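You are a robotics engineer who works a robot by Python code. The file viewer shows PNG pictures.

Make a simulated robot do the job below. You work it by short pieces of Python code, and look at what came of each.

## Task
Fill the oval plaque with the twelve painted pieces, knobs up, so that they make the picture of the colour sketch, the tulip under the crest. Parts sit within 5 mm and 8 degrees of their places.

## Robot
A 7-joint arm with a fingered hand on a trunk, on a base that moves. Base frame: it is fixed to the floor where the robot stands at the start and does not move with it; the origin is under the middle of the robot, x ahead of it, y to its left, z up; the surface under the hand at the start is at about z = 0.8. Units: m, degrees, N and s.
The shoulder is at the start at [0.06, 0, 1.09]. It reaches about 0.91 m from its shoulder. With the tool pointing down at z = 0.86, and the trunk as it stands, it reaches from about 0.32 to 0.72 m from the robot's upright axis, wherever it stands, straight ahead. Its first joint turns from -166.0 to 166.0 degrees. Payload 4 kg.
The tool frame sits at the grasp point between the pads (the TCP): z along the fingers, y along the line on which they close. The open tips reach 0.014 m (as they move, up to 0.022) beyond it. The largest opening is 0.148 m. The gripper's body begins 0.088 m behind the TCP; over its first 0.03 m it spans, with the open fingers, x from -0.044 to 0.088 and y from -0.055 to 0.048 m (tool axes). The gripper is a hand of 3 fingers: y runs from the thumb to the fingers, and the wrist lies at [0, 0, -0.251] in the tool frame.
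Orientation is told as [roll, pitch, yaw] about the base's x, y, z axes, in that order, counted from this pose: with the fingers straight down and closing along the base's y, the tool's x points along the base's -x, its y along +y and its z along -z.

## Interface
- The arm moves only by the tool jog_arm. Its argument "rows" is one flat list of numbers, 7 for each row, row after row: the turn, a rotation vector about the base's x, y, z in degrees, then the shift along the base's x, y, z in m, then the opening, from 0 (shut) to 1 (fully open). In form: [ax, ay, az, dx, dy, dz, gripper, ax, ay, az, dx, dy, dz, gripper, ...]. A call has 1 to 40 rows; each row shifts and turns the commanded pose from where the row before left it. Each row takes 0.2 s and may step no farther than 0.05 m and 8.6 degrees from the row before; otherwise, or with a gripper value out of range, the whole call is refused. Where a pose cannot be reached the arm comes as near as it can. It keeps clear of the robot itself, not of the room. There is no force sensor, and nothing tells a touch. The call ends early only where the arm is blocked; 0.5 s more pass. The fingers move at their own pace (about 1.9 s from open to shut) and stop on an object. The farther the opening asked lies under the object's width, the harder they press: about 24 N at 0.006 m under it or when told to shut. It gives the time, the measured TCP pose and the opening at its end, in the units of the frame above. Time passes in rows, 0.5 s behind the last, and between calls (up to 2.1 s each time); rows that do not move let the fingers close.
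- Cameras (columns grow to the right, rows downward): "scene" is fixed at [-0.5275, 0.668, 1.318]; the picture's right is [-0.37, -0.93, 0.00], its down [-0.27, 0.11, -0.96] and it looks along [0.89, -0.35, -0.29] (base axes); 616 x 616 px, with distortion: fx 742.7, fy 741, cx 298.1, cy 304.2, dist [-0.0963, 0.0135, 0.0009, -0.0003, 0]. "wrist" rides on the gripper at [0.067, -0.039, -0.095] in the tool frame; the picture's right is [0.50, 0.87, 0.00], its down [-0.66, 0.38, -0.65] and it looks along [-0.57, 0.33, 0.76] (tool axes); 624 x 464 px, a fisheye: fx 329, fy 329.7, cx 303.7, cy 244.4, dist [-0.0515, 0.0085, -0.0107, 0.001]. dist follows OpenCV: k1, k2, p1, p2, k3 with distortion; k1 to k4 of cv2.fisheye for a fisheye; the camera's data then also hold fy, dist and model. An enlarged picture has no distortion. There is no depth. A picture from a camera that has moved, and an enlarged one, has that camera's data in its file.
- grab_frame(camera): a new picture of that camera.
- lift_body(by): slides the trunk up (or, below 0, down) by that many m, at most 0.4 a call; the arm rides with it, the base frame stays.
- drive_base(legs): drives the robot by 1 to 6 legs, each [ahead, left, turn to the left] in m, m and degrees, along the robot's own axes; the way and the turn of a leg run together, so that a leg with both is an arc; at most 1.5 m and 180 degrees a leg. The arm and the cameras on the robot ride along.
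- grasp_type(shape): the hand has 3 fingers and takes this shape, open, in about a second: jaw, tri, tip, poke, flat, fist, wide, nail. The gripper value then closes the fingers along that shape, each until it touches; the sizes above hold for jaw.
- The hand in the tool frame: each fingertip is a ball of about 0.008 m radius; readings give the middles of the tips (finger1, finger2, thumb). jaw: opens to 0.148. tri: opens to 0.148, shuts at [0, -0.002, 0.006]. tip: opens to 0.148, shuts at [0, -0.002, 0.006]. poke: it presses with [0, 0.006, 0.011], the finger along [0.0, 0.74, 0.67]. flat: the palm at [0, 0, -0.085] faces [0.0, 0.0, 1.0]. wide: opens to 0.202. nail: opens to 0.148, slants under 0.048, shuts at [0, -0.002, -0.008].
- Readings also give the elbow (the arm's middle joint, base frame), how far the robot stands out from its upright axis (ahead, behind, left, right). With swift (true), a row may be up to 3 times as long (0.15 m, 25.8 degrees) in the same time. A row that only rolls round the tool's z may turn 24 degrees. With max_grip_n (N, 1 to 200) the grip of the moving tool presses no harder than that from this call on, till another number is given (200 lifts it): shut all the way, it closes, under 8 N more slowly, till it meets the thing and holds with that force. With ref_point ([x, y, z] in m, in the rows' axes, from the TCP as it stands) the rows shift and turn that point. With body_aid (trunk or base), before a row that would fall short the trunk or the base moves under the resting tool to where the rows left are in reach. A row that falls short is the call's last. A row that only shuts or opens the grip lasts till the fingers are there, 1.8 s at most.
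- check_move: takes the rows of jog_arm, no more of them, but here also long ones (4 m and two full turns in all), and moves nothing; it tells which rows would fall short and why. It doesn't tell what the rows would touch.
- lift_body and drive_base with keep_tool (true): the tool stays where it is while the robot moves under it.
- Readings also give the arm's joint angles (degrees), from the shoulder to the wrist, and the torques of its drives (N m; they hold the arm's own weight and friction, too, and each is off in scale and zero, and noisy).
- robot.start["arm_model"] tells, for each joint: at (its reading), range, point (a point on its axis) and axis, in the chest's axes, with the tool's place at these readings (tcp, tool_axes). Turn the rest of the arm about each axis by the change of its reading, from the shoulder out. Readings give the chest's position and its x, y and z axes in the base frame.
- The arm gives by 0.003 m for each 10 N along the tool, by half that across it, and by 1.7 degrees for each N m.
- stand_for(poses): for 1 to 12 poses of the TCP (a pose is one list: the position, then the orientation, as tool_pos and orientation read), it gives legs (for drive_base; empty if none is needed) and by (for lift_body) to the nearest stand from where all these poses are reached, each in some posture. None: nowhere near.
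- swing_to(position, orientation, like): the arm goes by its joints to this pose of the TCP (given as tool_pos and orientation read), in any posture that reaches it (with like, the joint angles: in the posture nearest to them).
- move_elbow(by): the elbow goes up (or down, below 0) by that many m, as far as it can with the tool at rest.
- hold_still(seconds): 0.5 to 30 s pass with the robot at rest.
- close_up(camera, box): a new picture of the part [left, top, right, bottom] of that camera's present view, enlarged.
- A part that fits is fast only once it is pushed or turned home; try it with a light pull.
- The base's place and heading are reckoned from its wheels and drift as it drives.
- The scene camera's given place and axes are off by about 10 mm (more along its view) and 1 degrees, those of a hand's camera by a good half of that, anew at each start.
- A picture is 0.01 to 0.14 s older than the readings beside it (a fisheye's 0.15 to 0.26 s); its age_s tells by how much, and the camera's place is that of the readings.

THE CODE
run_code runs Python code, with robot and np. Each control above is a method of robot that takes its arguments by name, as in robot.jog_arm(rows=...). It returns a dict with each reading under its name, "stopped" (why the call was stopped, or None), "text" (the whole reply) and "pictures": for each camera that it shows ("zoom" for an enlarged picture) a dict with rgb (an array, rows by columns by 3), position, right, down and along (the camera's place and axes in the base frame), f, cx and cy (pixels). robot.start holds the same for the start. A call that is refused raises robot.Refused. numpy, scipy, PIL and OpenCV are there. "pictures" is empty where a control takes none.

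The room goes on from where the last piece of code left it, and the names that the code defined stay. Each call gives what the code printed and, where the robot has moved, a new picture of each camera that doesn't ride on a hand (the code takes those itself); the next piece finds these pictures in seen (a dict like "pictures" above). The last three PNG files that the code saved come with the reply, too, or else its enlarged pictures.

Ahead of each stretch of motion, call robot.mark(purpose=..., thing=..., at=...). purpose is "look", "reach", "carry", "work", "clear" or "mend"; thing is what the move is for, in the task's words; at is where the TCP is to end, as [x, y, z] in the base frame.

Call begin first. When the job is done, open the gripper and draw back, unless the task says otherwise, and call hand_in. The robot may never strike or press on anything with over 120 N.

Request:
begin()

```text
The code runs in /workdir/runs/start0.
t: 0.0
tool_pos: [0.3962, -0.0112, 1.0668]
orientation: [0.0, 0.1, 0.1]
grip_width: 0.1481
shape: jaw
fingertips: [[0.0708, 0.0416, 0.0067], [-0.0712, 0.0405, 0.0058], [0.0004, -0.0817, 0.0058]]
joint angles: [-11.6, -1.3, -13.5, 117.3, -0.3, 64.0, -91.7]
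joint torques: [0.17, -4.8, 0.31, -8.8, -0.05, 0.0, -0.05]
elbow: [0.0873, -0.0041, 1.427]
trunk travel left (down, up): [-0.525, 0.065]
robot x, y, heading: [-0.0018, -0.002, 0.2]
stands out: [0.478, 0.285, 0.326, 0.261]
chest position: [0.0007, -0.0001, 1.0891]
chest axes: [[1.0, 0.0, 0.0], [0.0, 1.0, -0.0001], [0.0, 0.0001, 1.0]]
at 0 s; pictures: scene
```

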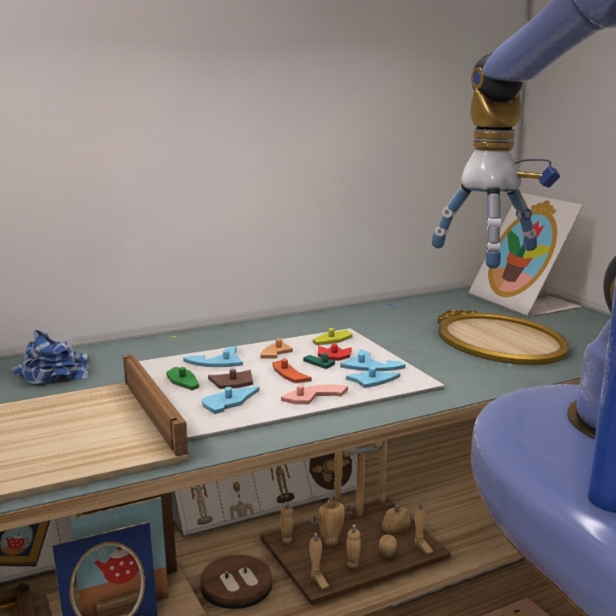

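```python
import numpy as np, cv2, json
from PIL import Image
print(robot.start.keys())
print(robot.start['arm_model'])
print({k:(v if k!='rgb' else v.shape) for k,v in robot.start['pictures']['scene'].items()})
w=robot.grab_frame(camera='wrist')
print(w['text'])
print({k:(v if k!='rgb' else v.shape) for k,v in w['pictures']['wrist'].items()})
W0=w['pictures']['wrist']
Image.fromarray(W0['rgb']).save('w0.png')
z1=robot.close_up(camera='scene',box=[460,180,600,320])
print({k:(v if k!='rgb' else v.shape) for k,v in z1['pictures']['zoom'].items()})
Image.fromarray(z1['pictures']['zoom']['rgb']).save('z1.png')
z2=robot.close_up(camera='scene',box=[150,290,430,440])
Image.fromarray(z2['pictures']['zoom']['rgb']).save('z2.png')
```

```text
dict_keys(['stopped', 'text', 't', 'tool_pos', 'orientation', 'grip_width', 'shape', 'fingertips', 'joint angles', 'joint torques', 'elbow', 'trunk travel left (down, up)', 'robot x, y, heading', 'stands out', 'chest position', 'chest axes', 'pictures', 'arm_model'])
{'at': [-11.65, -1.25, -13.52, 117.27, -0.32, 63.95, -91.73], 'range': [[-164.0, 164.0], [-84.0, 118.0], [-147.0, 147.0], [2.0, 147.0], [-164.0, 164.0], [-115.0, 115.0], [-172.0, 172.0]], 'point': [[0.06, -0.0001, -0.1617], [0.06, -0.0001, 0.0002], [0.0578, -0.0005, 0.1012], [0.0893, -0.0028, 0.3375], [0.1982, -0.0063, 0.3248], [0.3957, -0.0122, 0.2283], [0.3957, -0.0122, 0.1583]], 'axis': [[0.0, 0.0001, -1.0], [-0.2019, 0.9794, 0.0001], [-0.0214, -0.0045, 0.9998], [0.0326, 0.9995, 0.0052], [0.898, -0.027, -0.4391], [0.0301, 0.9995, 0.0001], [0.0, 0.0001, -1.0]], 'slides': [False, False, False, False, False, False, False], 'tcp': [0.3957, -0.0122, -0.0224], 'tool_axes': [[-1.0, 0.0, 0.0], [0.0, 1.0, 0.0001], [0.0, 0.0001, -1.0]]}
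{'position': array([-0.5275,  0.668 ,  1.318 ]), 'right': array([-0.3675, -0.93  ,  0.    ]), 'down': array([-0.268 ,  0.1059, -0.9576]), 'along': array([ 0.8906, -0.3519, -0.2882]), 'f': 742.7, 'cx': 298.1, 'cy': 304.2, 'fy': 741.0, 'dist': array([-0.0963,  0.0135,  0.0009, -0.0003,  0.    ]), 'model': 'radial', 'age_s': 0.055, 'rgb': (616, 616, 3)}
taken
{'position': array([ 0.3295, -0.0502,  1.1604]), 'right': array([-4.992e-01,  8.665e-01, -4.000e-04]), 'down': array([0.6563, 0.3784, 0.6528]), 'along': array([ 0.5658,  0.3256, -0.7576]), 'f': 329.0, 'cx': 303.7, 'cy': 244.4, 'fy': 329.7, 'dist': array([-0.0515,  0.0085, -0.0107,  0.001 ]), 'model': 'fisheye', 'age_s': 0.192, 'rgb': (464, 624, 3)}
{'position': array([-0.5275,  0.668 ,  1.318 ]), 'right': array([-0.3675, -0.93  ,  0.    ]), 'down': array([-0.268 ,  0.1059, -0.9576]), 'along': array([ 0.8906, -0.3519, -0.2882]), 'f': 3150.5, 'cx': -690.3, 'cy': 543.4, 'age_s': 0.055, 'rgb': (616, 616, 3)}
at 0 s; pictures: w0.png, z1.png, z2.png
```

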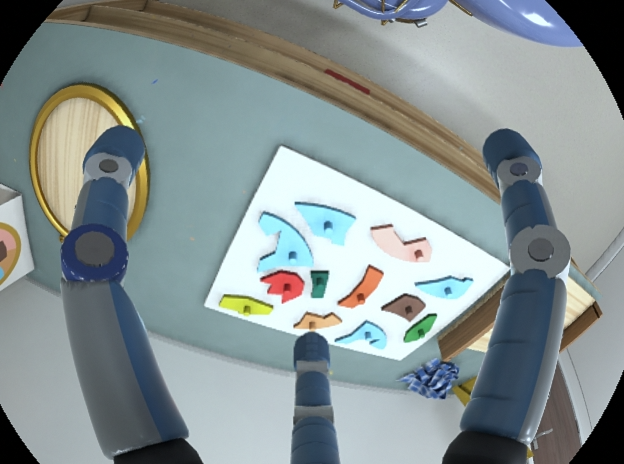

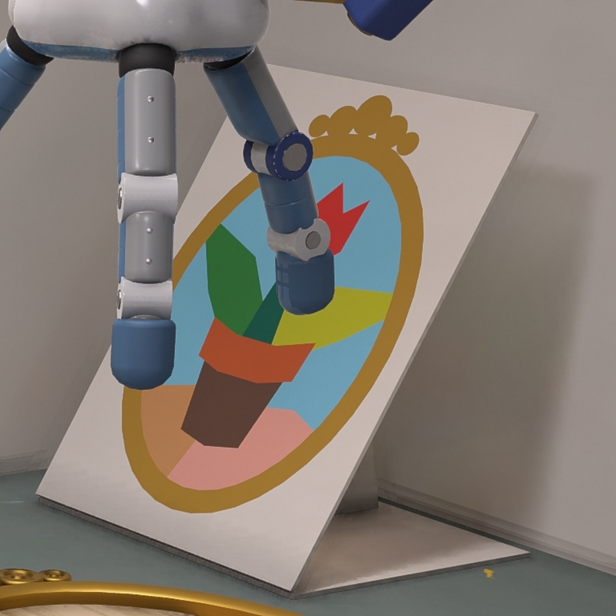

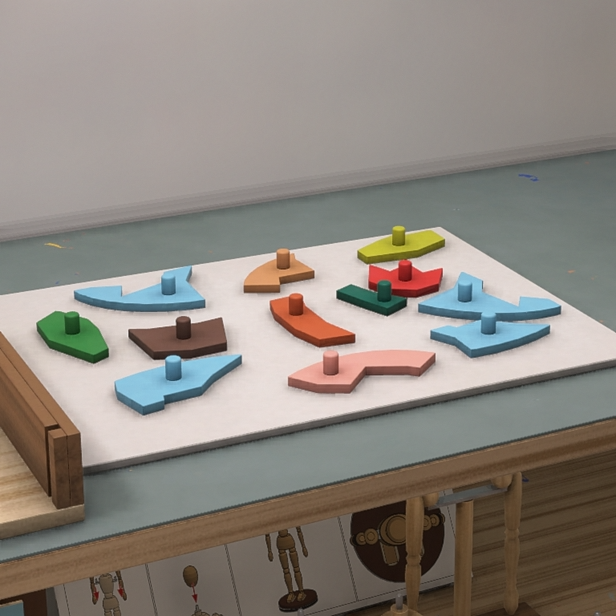

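```python
import pickle, os
from scipy.spatial.transform import Rotation as Rot
def cam_R(p): 
    R=np.array([p['right'],p['down'],p['along']],float)
    u,s,vt=np.linalg.svd(R); return u@vt
def project(p,X):
    X=np.asarray(X,float); c=(X-np.asarray(p['position']))@cam_R(p).T
    x=c[...,0]/c[...,2]; y=c[...,1]/c[...,2]
    m=p.get('model')
    if m=='radial':
        k1,k2,p1,p2,k3=p['dist']; r2=x*x+y*y; g=1+k1*r2+k2*r2**2+k3*r2**3
        x,y=x*g+2*p1*x*y+p2*(r2+2*x*x), y*g+p1*(r2+2*y*y)+2*p2*x*y
    elif m=='fisheye':
        k=p['dist']; r=np.hypot(c[...,0],c[...,1])+1e-12; th=np.arctan2(r,c[...,2])
        td=th*(1+k[0]*th**2+k[1]*th**4+k[2]*th**6+k[3]*th**8)
        x=c[...,0]/r*td; y=c[...,1]/r*td
    u=p['f']*x+p['cx']; v=p.get('fy',p['f'])*y+p['cy']
    if m is None:
        u=np.where(c[...,2]>0,u,-1e4)
    return np.stack([u,v],-1)
def ray(p,uv):
    uv=np.asarray(uv,float); sh=uv.shape[:-1]; uv=uv.reshape(-1,2)
    x=(uv[:,0]-p['cx'])/p['f']; y=(uv[:,1]-p['cy'])/p.get('fy',p['f'])
    m=p.get('model')
    if m=='radial':
        q=cv2.undistortPoints(np.stack([x,y],-1).reshape(-1,1,2),np.eye(3),np.array(p['dist'])).reshape(-1,2)
        d=np.c_[q,np.ones(len(q))]
    elif m=='fisheye':
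        k=p['dist']; td=np.hypot(x,y)+1e-12; th=td.copy()
        for i in range(30): th=td/(1+k[0]*th**2+k[1]*th**4+k[2]*th**6+k[3]*th**8)
        d=np.stack([x/td*np.sin(th),y/td*np.sin(th),np.cos(th)],-1)
    else: d=np.stack([x,y,np.ones_like(x)],-1)
    d=d@cam_R(p); d/=np.linalg.norm(d,axis=1,keepdims=True)
    return d.reshape(sh+(3,))
def onz(p,uv,z):
    d=ray(p,uv); o=np.asarray(p['position']); t=(z-o[2])/d[...,2]
    return o+d*t[...,None]
def ortho(ps,x0,x1,y0,y1,z,res=0.0005):
    # picture: up = +x, left = +y
    xs=np.arange(x1,x0,-res); ys=np.arange(y1,y0,-res)
    X=np.stack([*np.meshgrid(xs,ys,indexing='ij'),np.full((len(xs),len(ys)),z)],-1)
    out=np.zeros((len(xs),len(ys),3),np.uint8); best=np.zeros(out.shape[:2])
    for p in ps:
        uv=project(p,X).astype(np.float32); h,w=p['rgb'].shape[:2]
        sc=np.minimum(np.minimum(uv[...,0],w-1-uv[...,0]),np.minimum(uv[...,1],h-1-uv[...,1]))
        im=cv2.remap(p['rgb'],uv[...,0],uv[...,1],cv2.INTER_CUBIC)
        m=sc>best; out[m]=im[m]; best[m]=sc[m]
    return out
def zoom(cam,box): 
    return robot.close_up(camera=cam,box=[int(b) for b in box])['pictures']['zoom']
def save(im,n): Image.fromarray(im).save(n)
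S0=robot.start['pictures']['scene']
SZ=[zoom('scene',[x,y,x+104,y+104]) for x,y in [(150,335),(225,325),(300,310),(345,320),(225,360),(300,350),(130,360),(165,370)]]
SP=[zoom('scene',[x,y,x+104,y+104]) for x,y in [(425,285),(480,290)]]
SK=[zoom('scene',[x,y,x+104,y+104]) for x,y in [(475,195),(465,225),(490,185)]]
WZ=[zoom('wrist',[x,y,x+140,y+104]) for y in (135,205,275) for x in (195,290,385)]
WP=[zoom('wrist',[x,y,x+140,y+104]) for y in (70,130,190) for x in (15,)]
print({k:(v if k!='rgb' else v.shape) for k,v in WZ[0].items()})
save(ortho(SZ,0.35,0.85,-0.1,0.5,0.81),'o_s.png')
save(ortho(WZ,0.35,0.85,-0.1,0.5,0.81),'o_w.png')
save(np.hstack([ortho([S0],0.3,0.95,-0.7,0.6,0.8,0.0015),ortho([W0],0.3,0.95,-0.7,0.6,0.8,0.0015)]),'o_a.png')
```

```text
{'position': array([ 0.3295, -0.0502,  1.1604]), 'right': array([-4.992e-01,  8.665e-01, -4.000e-04]), 'down': array([0.6563, 0.3784, 0.6528]), 'along': array([ 0.5658,  0.3256, -0.7576]), 'f': 1353.4, 'cx': 489.0, 'cy': 568.8, 'age_s': 0.192, 'rgb': (624, 624, 3)}
at 0 s; pictures: o_s.png, o_w.png, o_a.png
```

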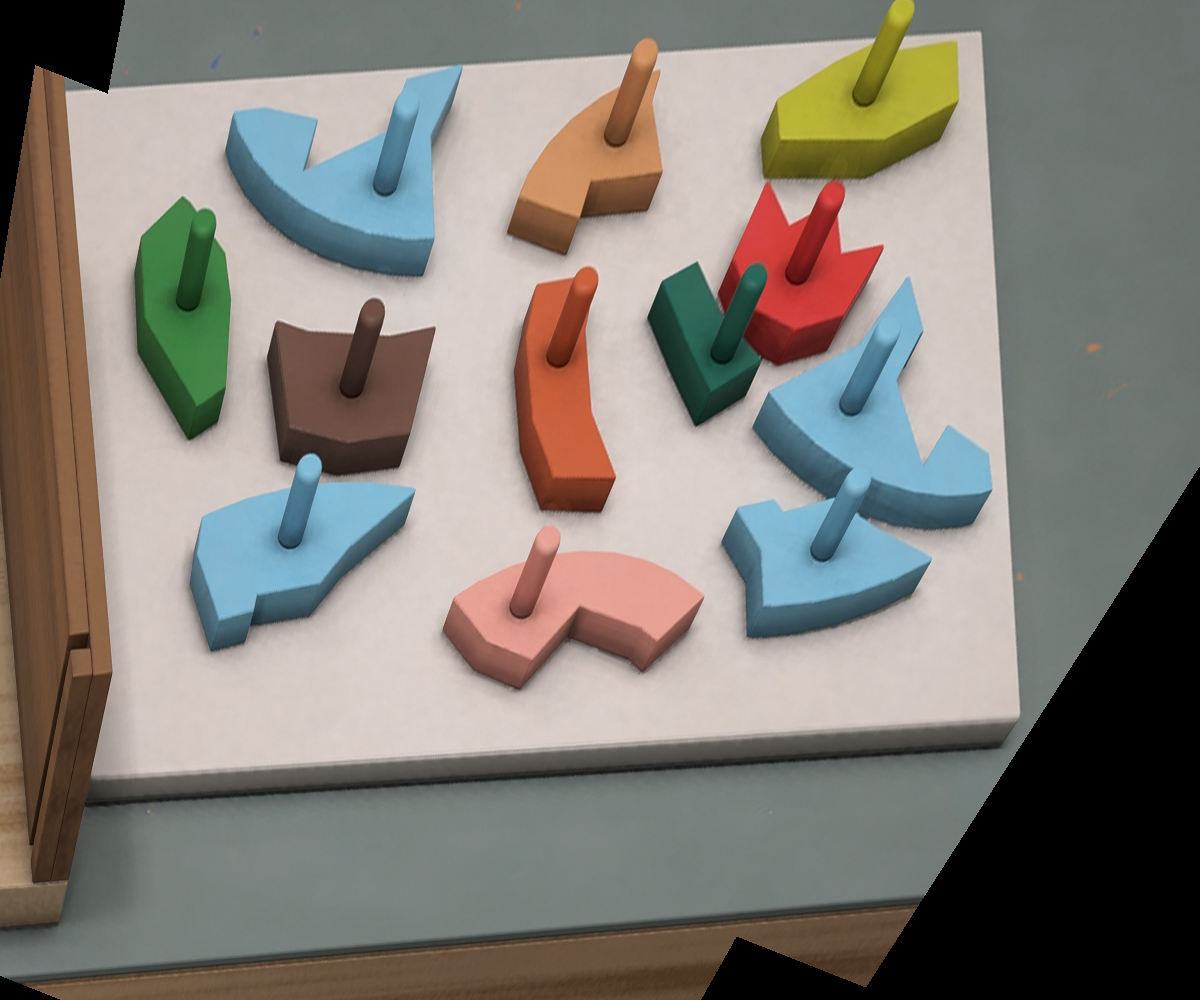

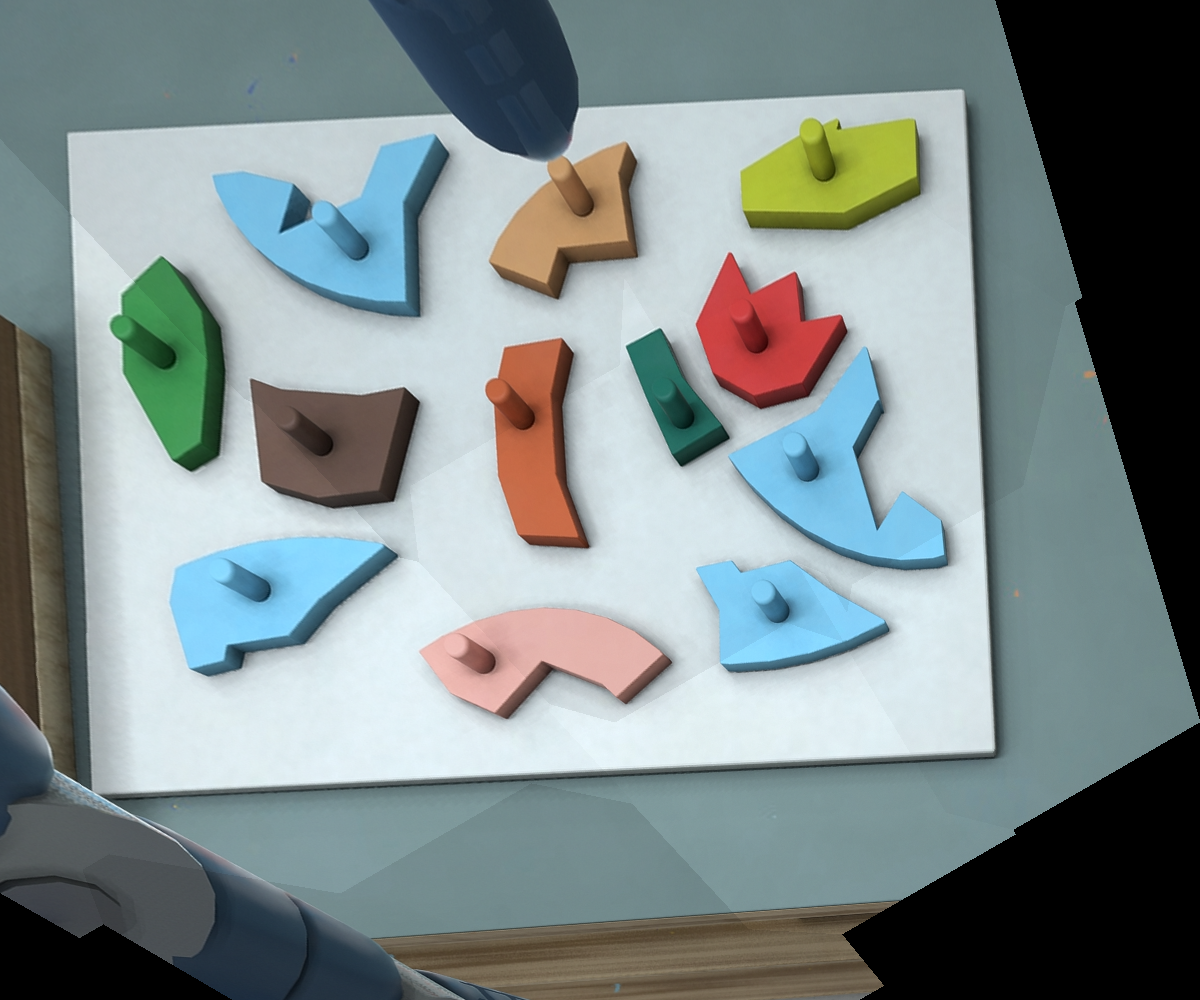

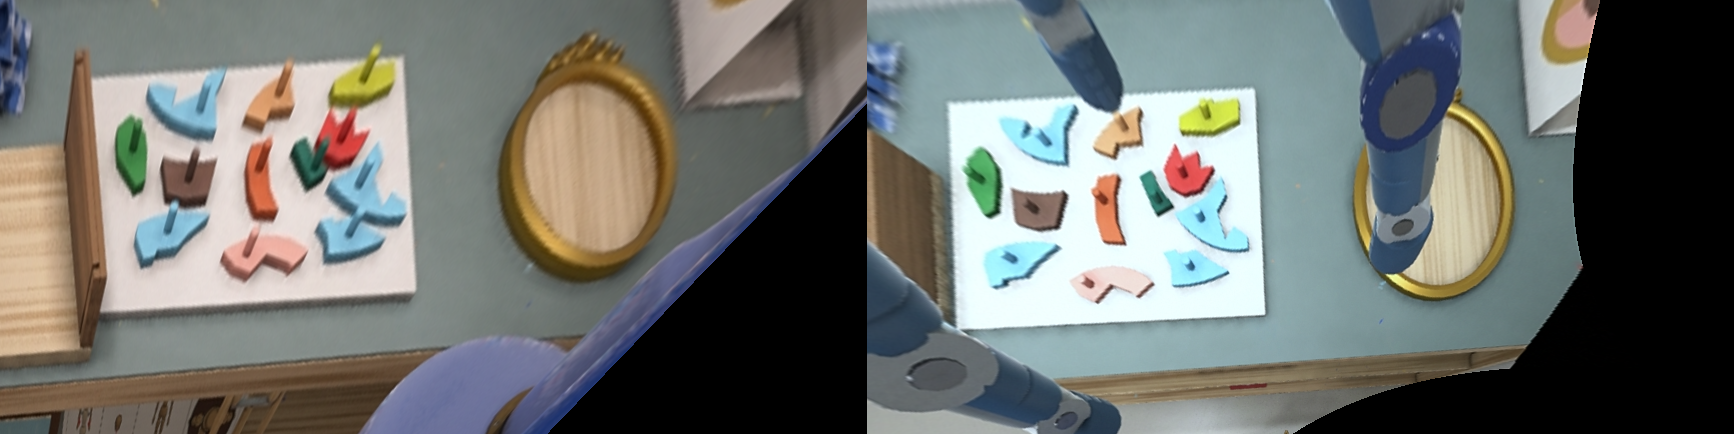

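```python
save(np.hstack([p['rgb'] for p in SP]),'a.png')
save(np.hstack([p['rgb'] for p in SK[:2]]),'b.png')
save(np.hstack([ortho(SP,0.45,0.95,-0.5,-0.1,0.81),ortho(WP,0.45,0.95,-0.5,-0.1,0.81)]),'c.png')
```

```text
at 0 s; pictures: a.png, b.png, c.png
```

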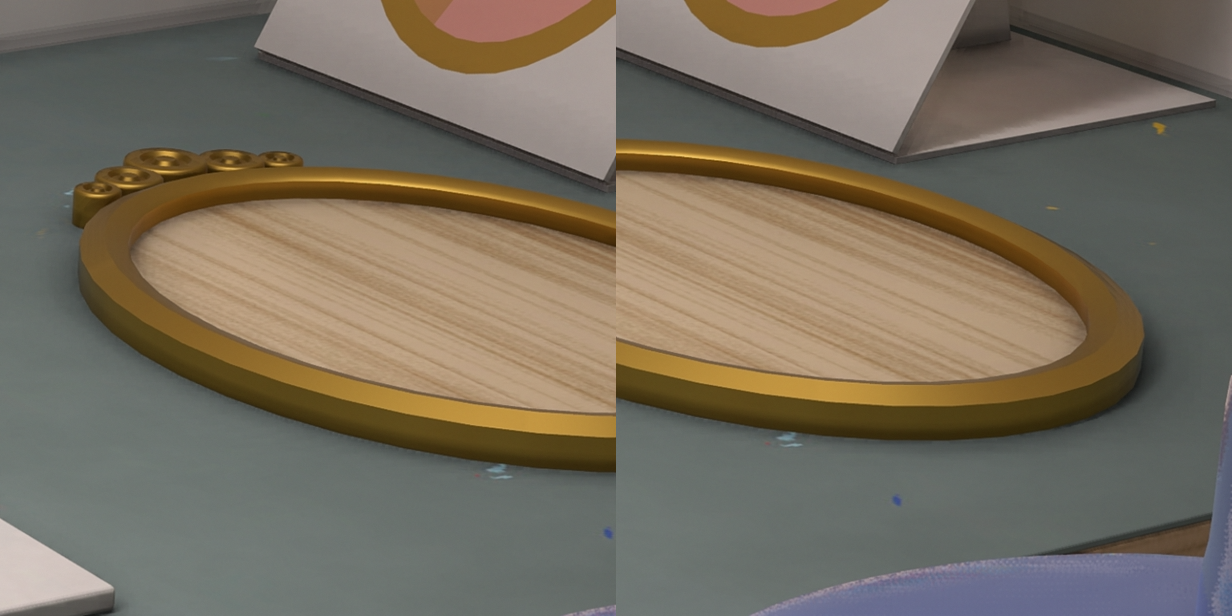

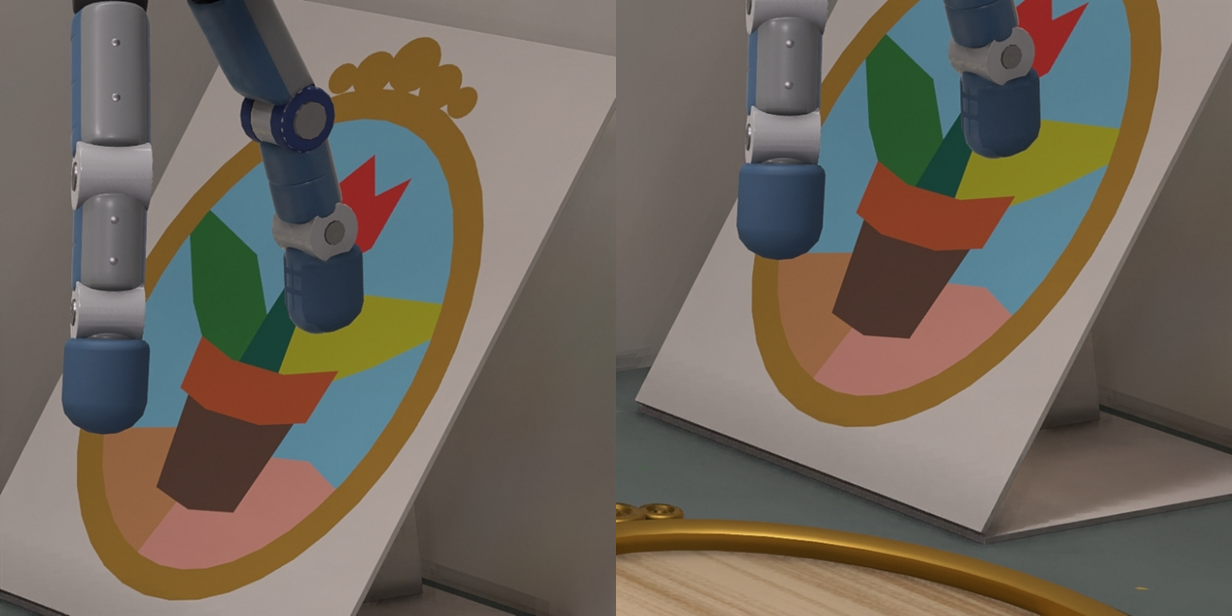

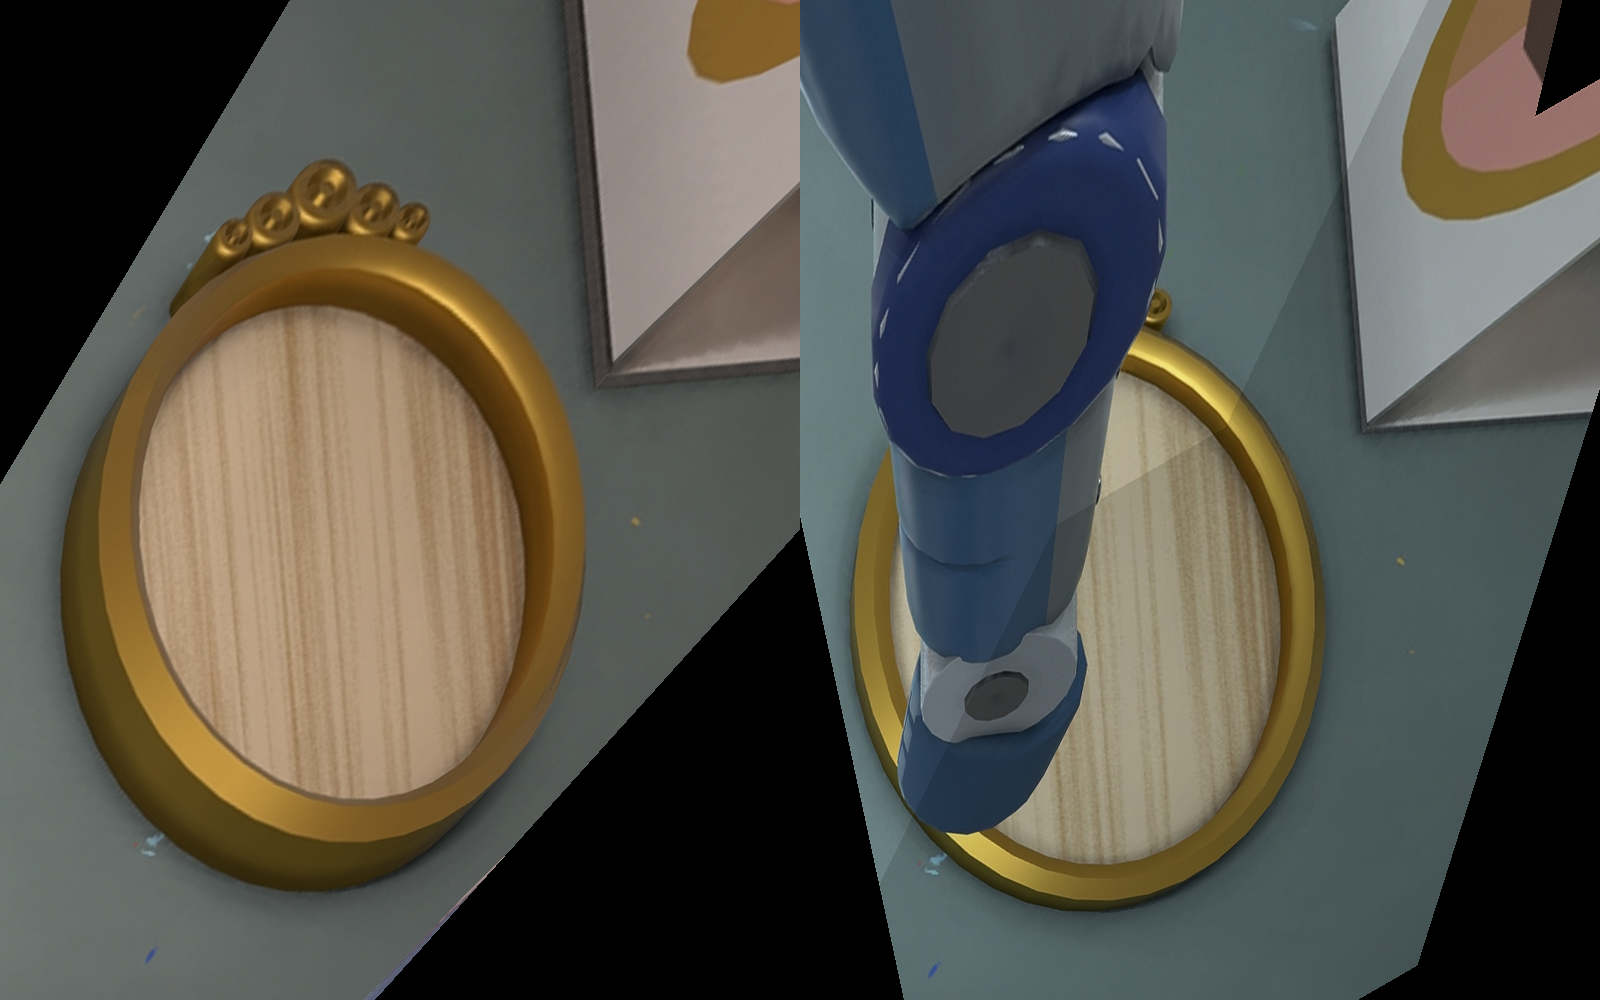

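```python
a=zoom('wrist',[280,0,480,150]); b=zoom('wrist',[400,0,600,150])
save(np.hstack([a['rgb'],b['rgb']]),'a.png')
c=zoom('scene',[316,316,616,616]); save(c['rgb'],'b.png')
poses=[[0.765,0.085,0.83,0,0,0],[0.725,0.32,0.83,0,0,0],[0.67,0.42,0.83,0,0,0],[0.745,0.21,0.83,0,0,0],[0.73,-0.28,0.83,0,0,0],[0.52,0.26,0.83,0,0,0],[0.55,-0.25,0.83,0,0,0],[0.725,0.32,0.88,0,0,0],[0.73,-0.28,0.88,0,0,0]]
print(robot.stand_for(poses=poses)['text'])
# table edge from both cameras
for uv in [(150,22),(300,62),(450,140)]:
    print(uv,onz(W0,uv,0.8))
```

```text
legs: None
by: None
(150, 22) [ 0.40158468 -0.20626467  0.8       ]
(300, 62) [ 0.37846244 -0.02671738  0.8       ]
(450, 140) [0.35793822 0.17744542 0.8       ]
at 0 s; pictures: scene, a.png, b.png
```

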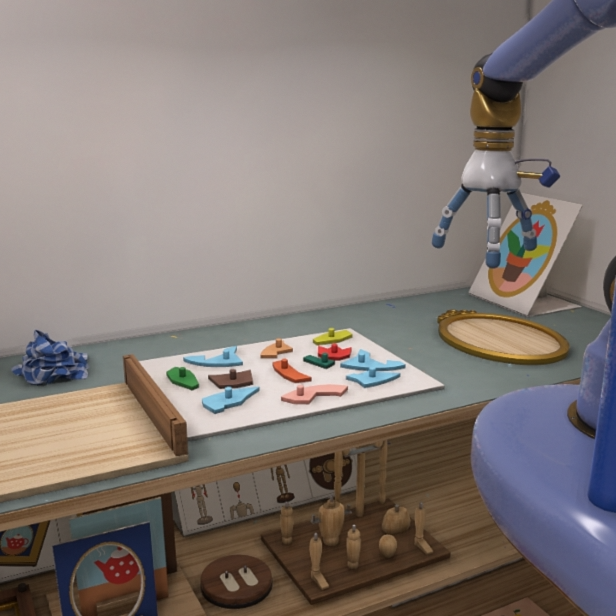

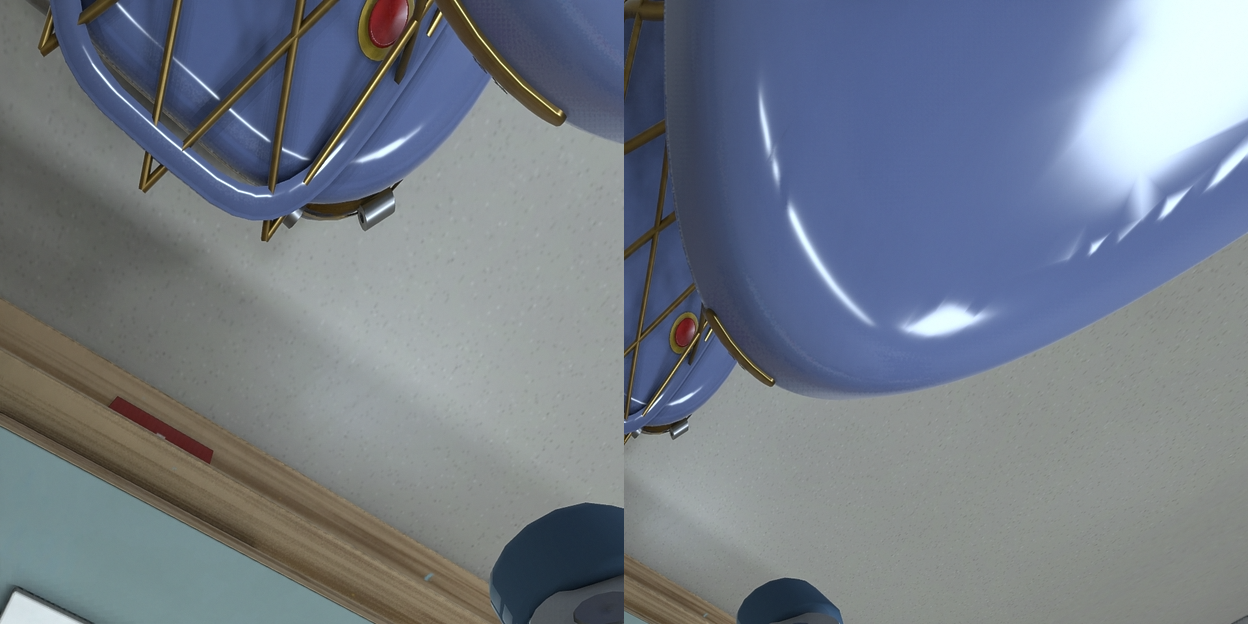

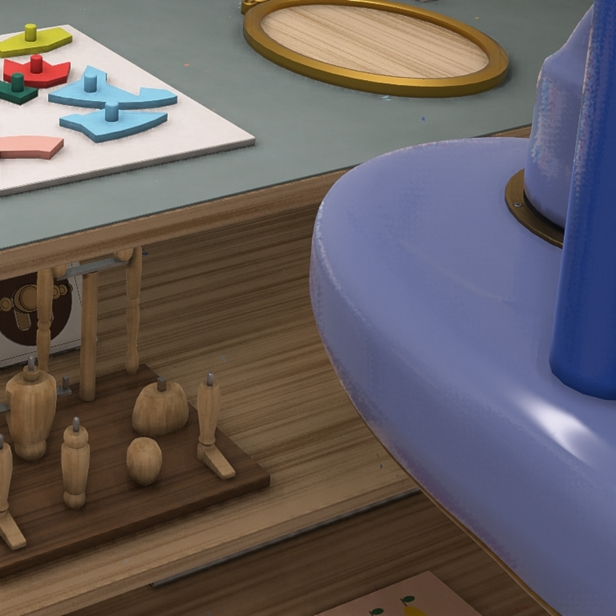

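```python
for uv in [(265,240),(145,190),(45,55),(365,228),(260,218)]:
    print(uv,[np.round(onz(a,uv,z),3) for z in (0.05,0.3,0.5)])
for uv in [(0,298),(300,478),(490,575)]:
    print('shelf',uv,[np.round(onz(a,uv,z),3) for z in (0.0,0.1,0.3,0.5)])
for uv in [(150,385),(220,397),(400,345),(620,235)]:
    print('chest',uv,[np.round(onz(b,uv,z),3) for z in (0.8,0.85,0.9)])
for ps in [poses[0:1],poses[1:2],poses[2:3],poses[3:4],poses[4:5],poses[:4],[poses[0],poses[4]],[poses[1],poses[4]],[poses[2],poses[4]],[poses[3],poses[4]]]:
    print([p[:2] for p in ps],robot.stand_for(poses=ps)['text'].replace('\n',' '))
print(robot.check_move(rows=[0,0,0,0.32,0.01,-0.237,1])['text'])
print(robot.check_move(rows=[0,0,0,0.30,0.01,-0.237,1])['text'])
```

```text
(265, 240) [array([0.216, 0.181, 0.05 ]), array([0.242, 0.129, 0.3  ]), array([0.262, 0.088, 0.5  ])]
(145, 190) [array([0.253, 0.022, 0.05 ]), array([0.27 , 0.006, 0.3  ]), array([ 0.284, -0.007,  0.5  ])]
(45, 55) [array([ 0.217, -0.138,  0.05 ]), array([ 0.242, -0.118,  0.3  ]), array([ 0.263, -0.102,  0.5  ])]
(365, 228) [array([0.144, 0.283, 0.05 ]), array([0.186, 0.208, 0.3  ]), array([0.219, 0.148, 0.5  ])]
(260, 218) [array([0.203, 0.162, 0.05 ]), array([0.231, 0.114, 0.3  ]), array([0.254, 0.076, 0.5  ])]
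shelf (0, 298) [array([ 0.442, -0.086,  0.   ]), array([ 0.433, -0.083,  0.1  ]), array([ 0.413, -0.077,  0.3  ]), array([ 0.394, -0.07 ,  0.5  ])]
shelf (300, 478) [array([0.41 , 0.439, 0.   ]), array([0.403, 0.397, 0.1  ]), array([0.389, 0.313, 0.3  ]), array([0.375, 0.228, 0.5  ])]
shelf (490, 575) [array([0.362, 0.844, 0.   ]), array([0.359, 0.766, 0.1  ]), array([0.354, 0.612, 0.3  ]), array([0.348, 0.458, 0.5  ])]
chest (150, 385) [array([0.21, 0.1 , 0.8 ]), array([0.226, 0.08 , 0.85 ]), array([0.243, 0.059, 0.9  ])]
chest (220, 397) [array([0.187, 0.153, 0.8  ]), array([0.207, 0.124, 0.85 ]), array([0.227, 0.096, 0.9  ])]
chest (400, 345) [array([0.109, 0.236, 0.8  ]), array([0.139, 0.196, 0.85 ]), array([0.17 , 0.156, 0.9  ])]
chest (620, 235) [array([0.023, 0.293, 0.8  ]), array([0.065, 0.245, 0.85 ]), array([0.108, 0.198, 0.9  ])]
[[0.765, 0.085]] legs: [[0.15, -0.075, 0.0]] by: 0.0
[[0.725, 0.32]] legs: [[0.075, 0.225, 0.0]] by: 0.0
[[0.67, 0.42]] legs: [[0.075, 0.375, 0.0]] by: 0.0
[[0.745, 0.21]] legs: [[0.15, -0.075, 0.0]] by: 0.0
[[0.73, -0.28]] legs: [[0.15, -0.15, 0.0]] by: 0.0
[[0.765, 0.085], [0.725, 0.32], [0.67, 0.42], [0.745, 0.21]] legs: None by: None
[[0.765, 0.085], [0.73, -0.28]] legs: [[0.15, -0.075, 0.0]] by: 0.0
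[[0.725, 0.32], [0.73, -0.28]] legs: None by: None
[[0.67, 0.42], [0.73, -0.28]] legs: None by: None
[[0.745, 0.21], [0.73, -0.28]] legs: [[0.15, -0.075, 0.0]] by: 0.0
every row is in reach
fingertips at the last pose, as now bent (base frame): [[0.645, 0.039, 0.824], [0.787, 0.039, 0.824], [0.716, -0.084, 0.824]]
every row is in reach
fingertips at the last pose, as now bent (base frame): [[0.625, 0.039, 0.824], [0.767, 0.039, 0.824], [0.696, -0.084, 0.824]]
at 0 s; pictures: scene
```

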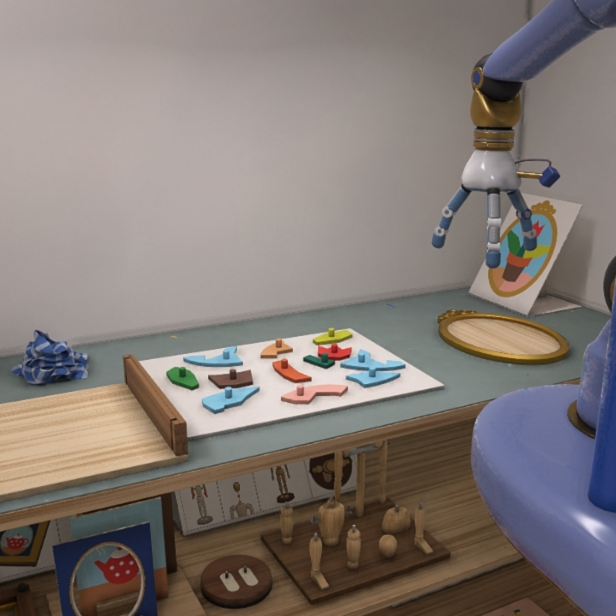

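```python
def px2xy(c,r,x1=0.85,y1=0.5,res=0.0005): return np.array([x1-r*res,y1-c*res])
names=['green','bA','tan','lime','red','stem','bB','rim','pot','bC','pink','bD']
cen0=dict(green=(172,362),bA=(335,225),tan=(565,220),lime=(830,175),red=(770,330),stem=(678,397),bB=(840,458),rim=(540,443),pot=(335,443),bC=(283,606),pink=(545,660),bD=(793,616))
cen0={k:px2xy(*v) for k,v in cen0.items()}
def shot(cam,full,c,r,z=0.815,minw=104):
    th=np.linspace(0,2*np.pi,24)
    X=np.stack([c[0]+r*np.cos(th),c[1]+r*np.sin(th),np.full(24,z)],-1)
    uv=project(full,X); lo=uv.min(0); hi=uv.max(0); m=(lo+hi)/2; w=max((hi-lo).max(),minw)
    H,Wd=full['rgb'].shape[:2]; w=min(w,H)
    x0=np.clip(m[0]-w/2,0,Wd-w); y0=np.clip(m[1]-w/2,0,H-w)
    return zoom(cam,[round(x0),round(y0),round(x0)+round(w),round(y0)+round(w)])
V0={n:shot('wrist',W0,cen0[n],0.07) for n in names}
VS={n:shot('scene',S0,cen0[n],0.07) for n in names}
def crop(p,c,r=0.075,z=0.81,res=0.00025): return ortho([p],c[0]-r,c[0]+r-1e-9,c[1]-r,c[1]+r-1e-9,z,res)[:int(round(2*r/res)),:int(round(2*r/res))]
def grid(im,step=50):
    im=im.copy()
    for i in range(0,im.shape[0],step):
        for j in range(0,im.shape[1],step):
            cv2.drawMarker(im,(j,i),(0,0,0),cv2.MARKER_CROSS,5,1)
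    for i in range(0,im.shape[0],100):
        cv2.putText(im,str(i),(2,i+12),cv2.FONT_HERSHEY_SIMPLEX,0.4,(0,0,0),1); cv2.putText(im,str(i),(i+2,12),cv2.FONT_HERSHEY_SIMPLEX,0.4,(0,0,0),1)
    return im
for k in range(3):
    ims=[crop(V0[n],cen0[n],res=0.0003) for n in names[4*k:4*k+4]]
    save(np.vstack([np.hstack(ims[:2]),np.hstack(ims[2:])]),f'p{k}.png')
print(ims[0].shape)
```

```text
(500, 500, 3)
at 0 s; pictures: p0.png, p1.png, p2.png
```

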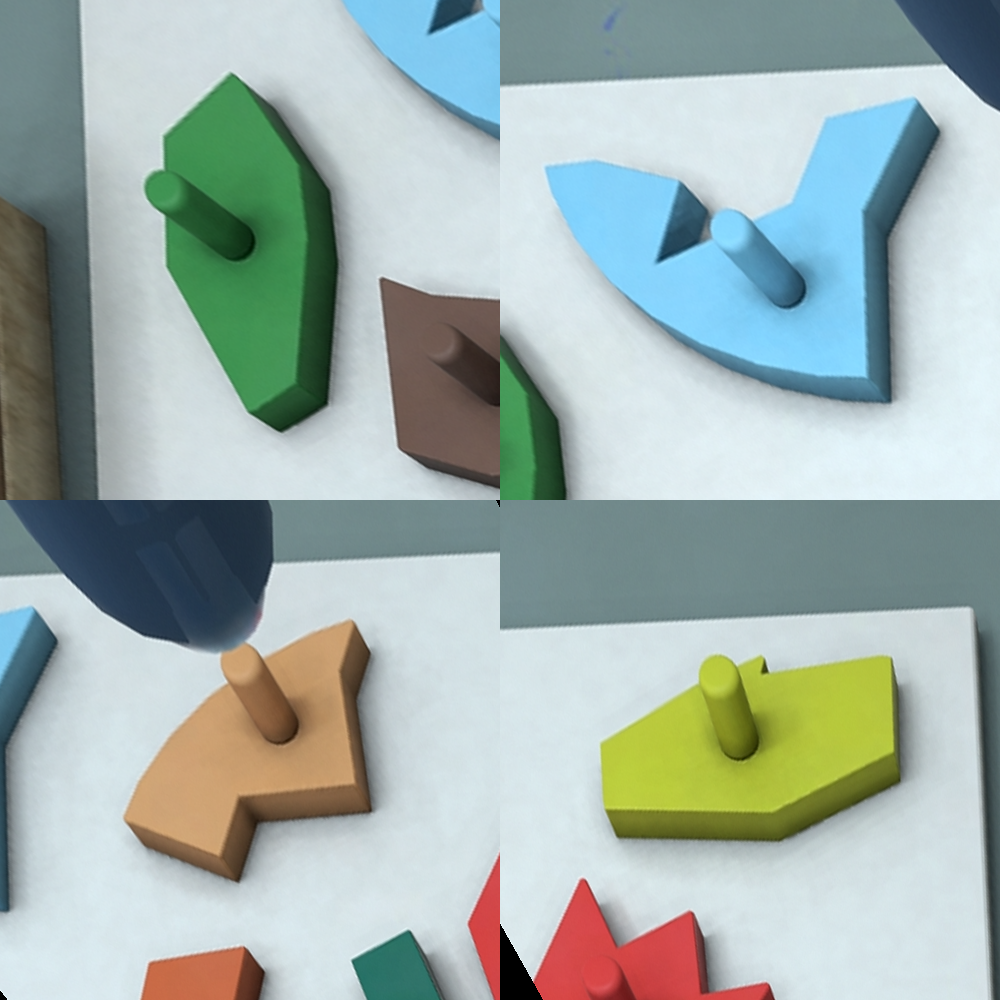

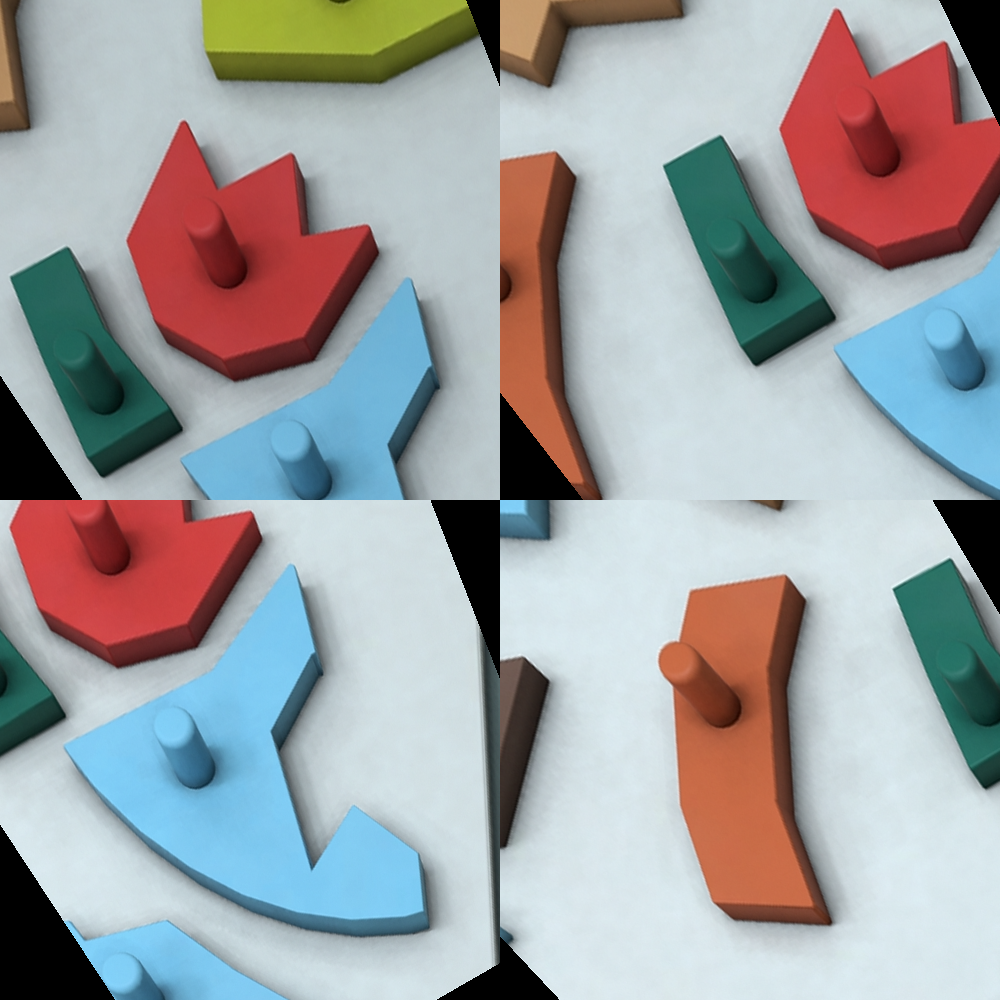

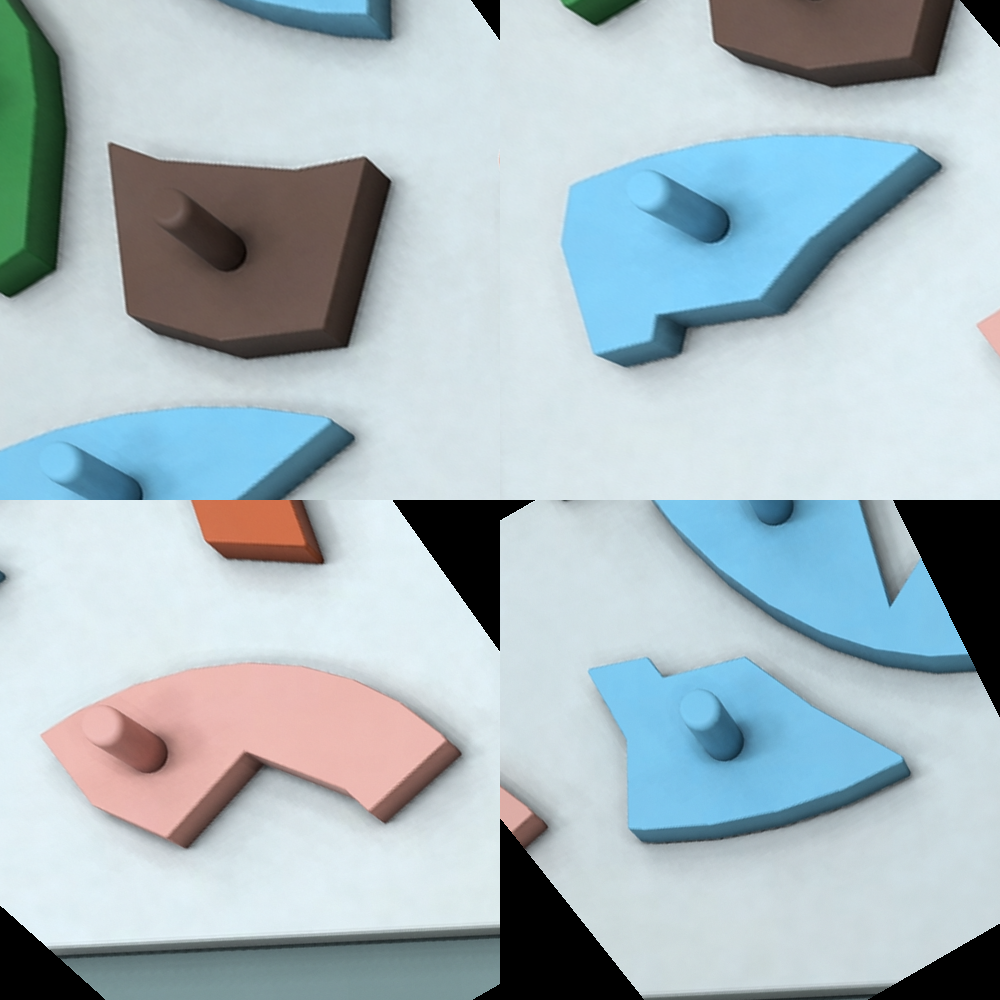

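```python
from scipy.ndimage import map_coordinates, gaussian_filter1d
from scipy.optimize import least_squares
raw=dict(
green=([(231,72),(301,165),(309,240),(297,381),(249,411),(167,267),(164,135)],[],(235,241),(165,190)),
bA=([(546,166),(597,160),(680,181),(657,263),(792,204),(826,118),(915,97),(864,210),(867,378),(800,371),(740,354),(680,325),(625,283),(580,230)],[9,10,11,12,13],(786,289),(733,229)),
tan=([(124,817),(146,768),(180,726),(222,688),(282,649),(351,620),(341,674),(352,784),(239,798),(220,858)],[1,2,3,4],(279,724),(241,662)),
lime=([(601,743),(700,683),(764,656),(765,674),(891,657),(892,752),(772,812),(605,810)],[1],(738,741),(720,675)),
red=([(184,120),(218,191),(293,152),(302,235),(369,225),(307,338),(227,359),(155,316),(127,241)],[],(227,270),(207,218)),
stem=([(664,166),(721,135),(758,218),(821,291),(750,338),(703,250)],[5],(757,285),(727,240)),
bB=([(64,746),(214,668),(292,563),(313,652),(272,735),(312,869),(354,805),(419,853),(424,913),(370,918),(310,913),(250,896),(190,866),(140,830),(98,789)],[9,10,11,12,13,14],(196,768),(175,727)),
rim=([(691,591),(786,574),(768,667),(776,800),(815,908),(712,902),(681,805),(674,672)],[],(721,708),(679,661)),
pot=([(109,143),(163,160),(298,169),(366,156),(325,327),(224,340),(127,314)],[],(227,252),(177,206)),
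bC=([(570,186),(630,160),(700,142),(775,135),(850,137),(915,146),(809,240),(760,295),(657,315),(654,341),(595,353),(562,244)],[1,2,3,4],(710,223),(649,190)),
pink=([(41,736),(100,699),(160,675),(230,663),(300,666),(360,682),(408,707),(446,738),(370,810),(349,792),(246,752),(169,836),(92,803)],[1,2,3,4,5,6],(149,754),(103,725)),
bD=([(588,668),(649,657),(664,677),(747,657),(815,712),(902,760),(840,792),(770,815),(700,827),(629,829),(627,740)],[6,7,8],(726,742),(700,709)))
P0={}
for i,n in enumerate(names):
    off=np.array([500*(i%2),500*((i%4)//2)])
    f=lambda q:np.array([cen0[n][0]+0.075-(q[1]-off[1])*0.0003, cen0[n][1]+0.075-(q[0]-off[0])*0.0003])
    v,soft,kb,kt=raw[n]
    V=np.array([f(q) for q in v]); kb=f(kb); kt=f(kt)
    c=W0['position']; hk=(c[2]-0.81)*(1-np.linalg.norm(kb-c[:2])/np.linalg.norm(kt-c[:2]))
    P0[n]=dict(V=V,soft=soft,knob=kb)
    print(n,np.round(kb,4),'knob h',round(hk,4))
def area(V): return 0.5*np.sum(V[:,0]*np.roll(V[:,1],-1)-V[:,1]*np.roll(V[:,0],-1))
print({n:round(area(P0[n]['V'])*1e4,1) for n in names}, sum(area(P0[n]['V']) for n in names))
def samples(V,step=0.001,margin=0.0015):
    # returns edge index, t, points, outward normals
    sg=np.sign(area(V)); E=[];T=[]
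    for i in range(len(V)):
        L=np.linalg.norm(V[(i+1)%len(V)]-V[i])
        if L<2*margin+1e-4: continue
        k=max(1,int((L-2*margin)/step)); ts=(margin+(np.arange(k)+0.5)*(L-2*margin)/k)/L
        E+=[i]*k; T+=list(ts)
    E=np.array(E);T=np.array(T); A=V[E];B=V[(E+1)%len(V)]
    d=B-A; d/=np.linalg.norm(d,axis=1,keepdims=True)
    return E,T,A+(B-A)*T[:,None],sg*np.stack([d[:,1],-d[:,0]],-1)
def profile(p,X,N,rng,st):
    s=np.arange(-rng,rng+1e-9,st)
    uv=project(p,X[:,None,:]+s[None,:,None]*N[:,None,:])
    h,w=p['rgb'].shape[:2]
    ok=((uv[...,0]>1)&(uv[...,0]<w-2)&(uv[...,1]>1)&(uv[...,1]<h-2)).all(1)
    pr=cv2.remap(p['rgb'].astype(np.float32),uv[...,0].astype(np.float32),uv[...,1].astype(np.float32),cv2.INTER_LINEAR)
    return s,pr,ok
def find_edges(p,X,N,rng=0.0012,st=0.00005,sig=0.0002,thr=12):
    s,pr,ok=profile(p,X,N,rng+0.0004,st)
    g=np.linalg.norm(gaussian_filter1d(pr,sig/st,axis=1,order=1,mode='nearest'),axis=2)*(sig/st)*2.5
    w=np.exp(-0.5*(s/rng)**2)*(np.abs(s)<=rng)
    loc=np.zeros_like(g,bool); loc[:,1:-1]=(g[:,1:-1]>=g[:,:-2])&(g[:,1:-1]>g[:,2:])
    j=np.argmax(g*w*loc,1); i=np.arange(len(X)); st_=(g*loc)[i,j]
    ok&=(st_>thr)&(np.abs(s[j])<=rng)
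    return s[j],st_,ok
KR=0.0058; KH=0.02
def knob_occl(p,X,kb,axis=np.array([0,0,1.]),r=KR+0.0012,h=KH+0.002):
    o=np.asarray(p['position']); d=o-X; d/=np.linalg.norm(d,axis=1,keepdims=True)
    occ=np.zeros(len(X),bool)
    for t in np.linspace(0,0.07,71):
        q=X+d*t-kb; hh=q@axis; rr=np.linalg.norm(q-hh[:,None]*axis,axis=1)
        occ|=(hh>-0.001)&(hh<h)&(rr<r)
    return occ
def refine_poly(p,V,soft,kb,z,it=3):
    V=V.copy()
    for k in range(it):
        E,T,X,N=samples(V,0.0006,0.001); X3=np.c_[X,np.full(len(X),z)]; N3=np.c_[N,np.zeros(len(N))]
        s,g,ok=find_edges(p,X3,N3,rng=[0.0012,0.0008,0.0006][k]); ok&=~knob_occl(p,X3,np.r_[kb,z])
        M=(X+N*s[:,None])[ok]; e=E[ok]; V1=V.copy(); sg=np.sign(area(V))
        def res(x):
            U=x.reshape(-1,2); A=U[e]; d=U[(e+1)%len(U)]-A; d=d/np.linalg.norm(d,axis=1,keepdims=True)
            r=(M[:,0]-A[:,0])*d[:,1]-(M[:,1]-A[:,1])*d[:,0]
            return np.r_[r,0.15*(U-V1).ravel()]*1000
        V=least_squares(res,V.ravel(),loss='soft_l1',f_scale=0.1,x_scale=1e-3).x.reshape(-1,2)
    return V
for n in names: P0[n]['V']=refine_poly(V0[n],P0[n]['V'],P0[n]['soft'],P0[n]['knob'],0.81)
def drawpoly(im,V,c,r,res,col=(255,0,255),closed=True):
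    q=np.stack([(c[1]+r-V[:,1])/res,(c[0]+r-V[:,0])/res],-1)
    cv2.polylines(im,[np.round(q*16).astype(np.int32)],closed,col,1,cv2.LINE_AA,4)
def circ(c,r,n=32): 
    th=np.linspace(0,2*np.pi,n,endpoint=False); return np.asarray(c)[:2]+r*np.stack([np.cos(th),np.sin(th)],-1)
for k in range(3):
    ims=[]
    for n in names[4*k:4*k+4]:
        im=crop(V0[n],cen0[n],res=0.00025); drawpoly(im,P0[n]['V'],cen0[n],0.075,0.00025); drawpoly(im,circ(P0[n]['knob'],KR),cen0[n],0.075,0.00025); ims.append(im)
    save(np.vstack([np.hstack(ims[:2]),np.hstack(ims[2:])]),f'p{k}.png')
```

```text
green [0.6717 0.4185] knob h 0.015
bA [0.7258 0.3217] knob h 0.0148
tan [0.7478 0.2088] knob h 0.0149
lime [0.7652 0.0886] knob h 0.015
red [0.679  0.1219] knob h 0.0144
stem [0.641  0.1589] knob h 0.0145
bB [0.6156 0.0962] knob h 0.0144
rim [0.6411 0.2387] knob h 0.0149
pot [0.6279 0.3394] knob h 0.0139
bC [0.5551 0.3705] knob h 0.0146
pink [0.5188 0.2578] knob h 0.0151
bD [0.5444 0.1107] knob h 0.0157
{'green': np.float64(-30.9), 'bA': np.float64(-40.7), 'tan': np.float64(-24.8), 'lime': np.float64(-30.4), 'red': np.float64(-28.7), 'stem': np.float64(-11.8), 'bB': np.float64(-45.1), 'rim': np.float64(-27.7), 'pot': np.float64(-34.2), 'bC': np.float64(-39.4), 'pink': np.float64(-36.5), 'bD': np.float64(-30.0)} -0.03799786500000003
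at 0 s; pictures: p0.png, p1.png, p2.png
```

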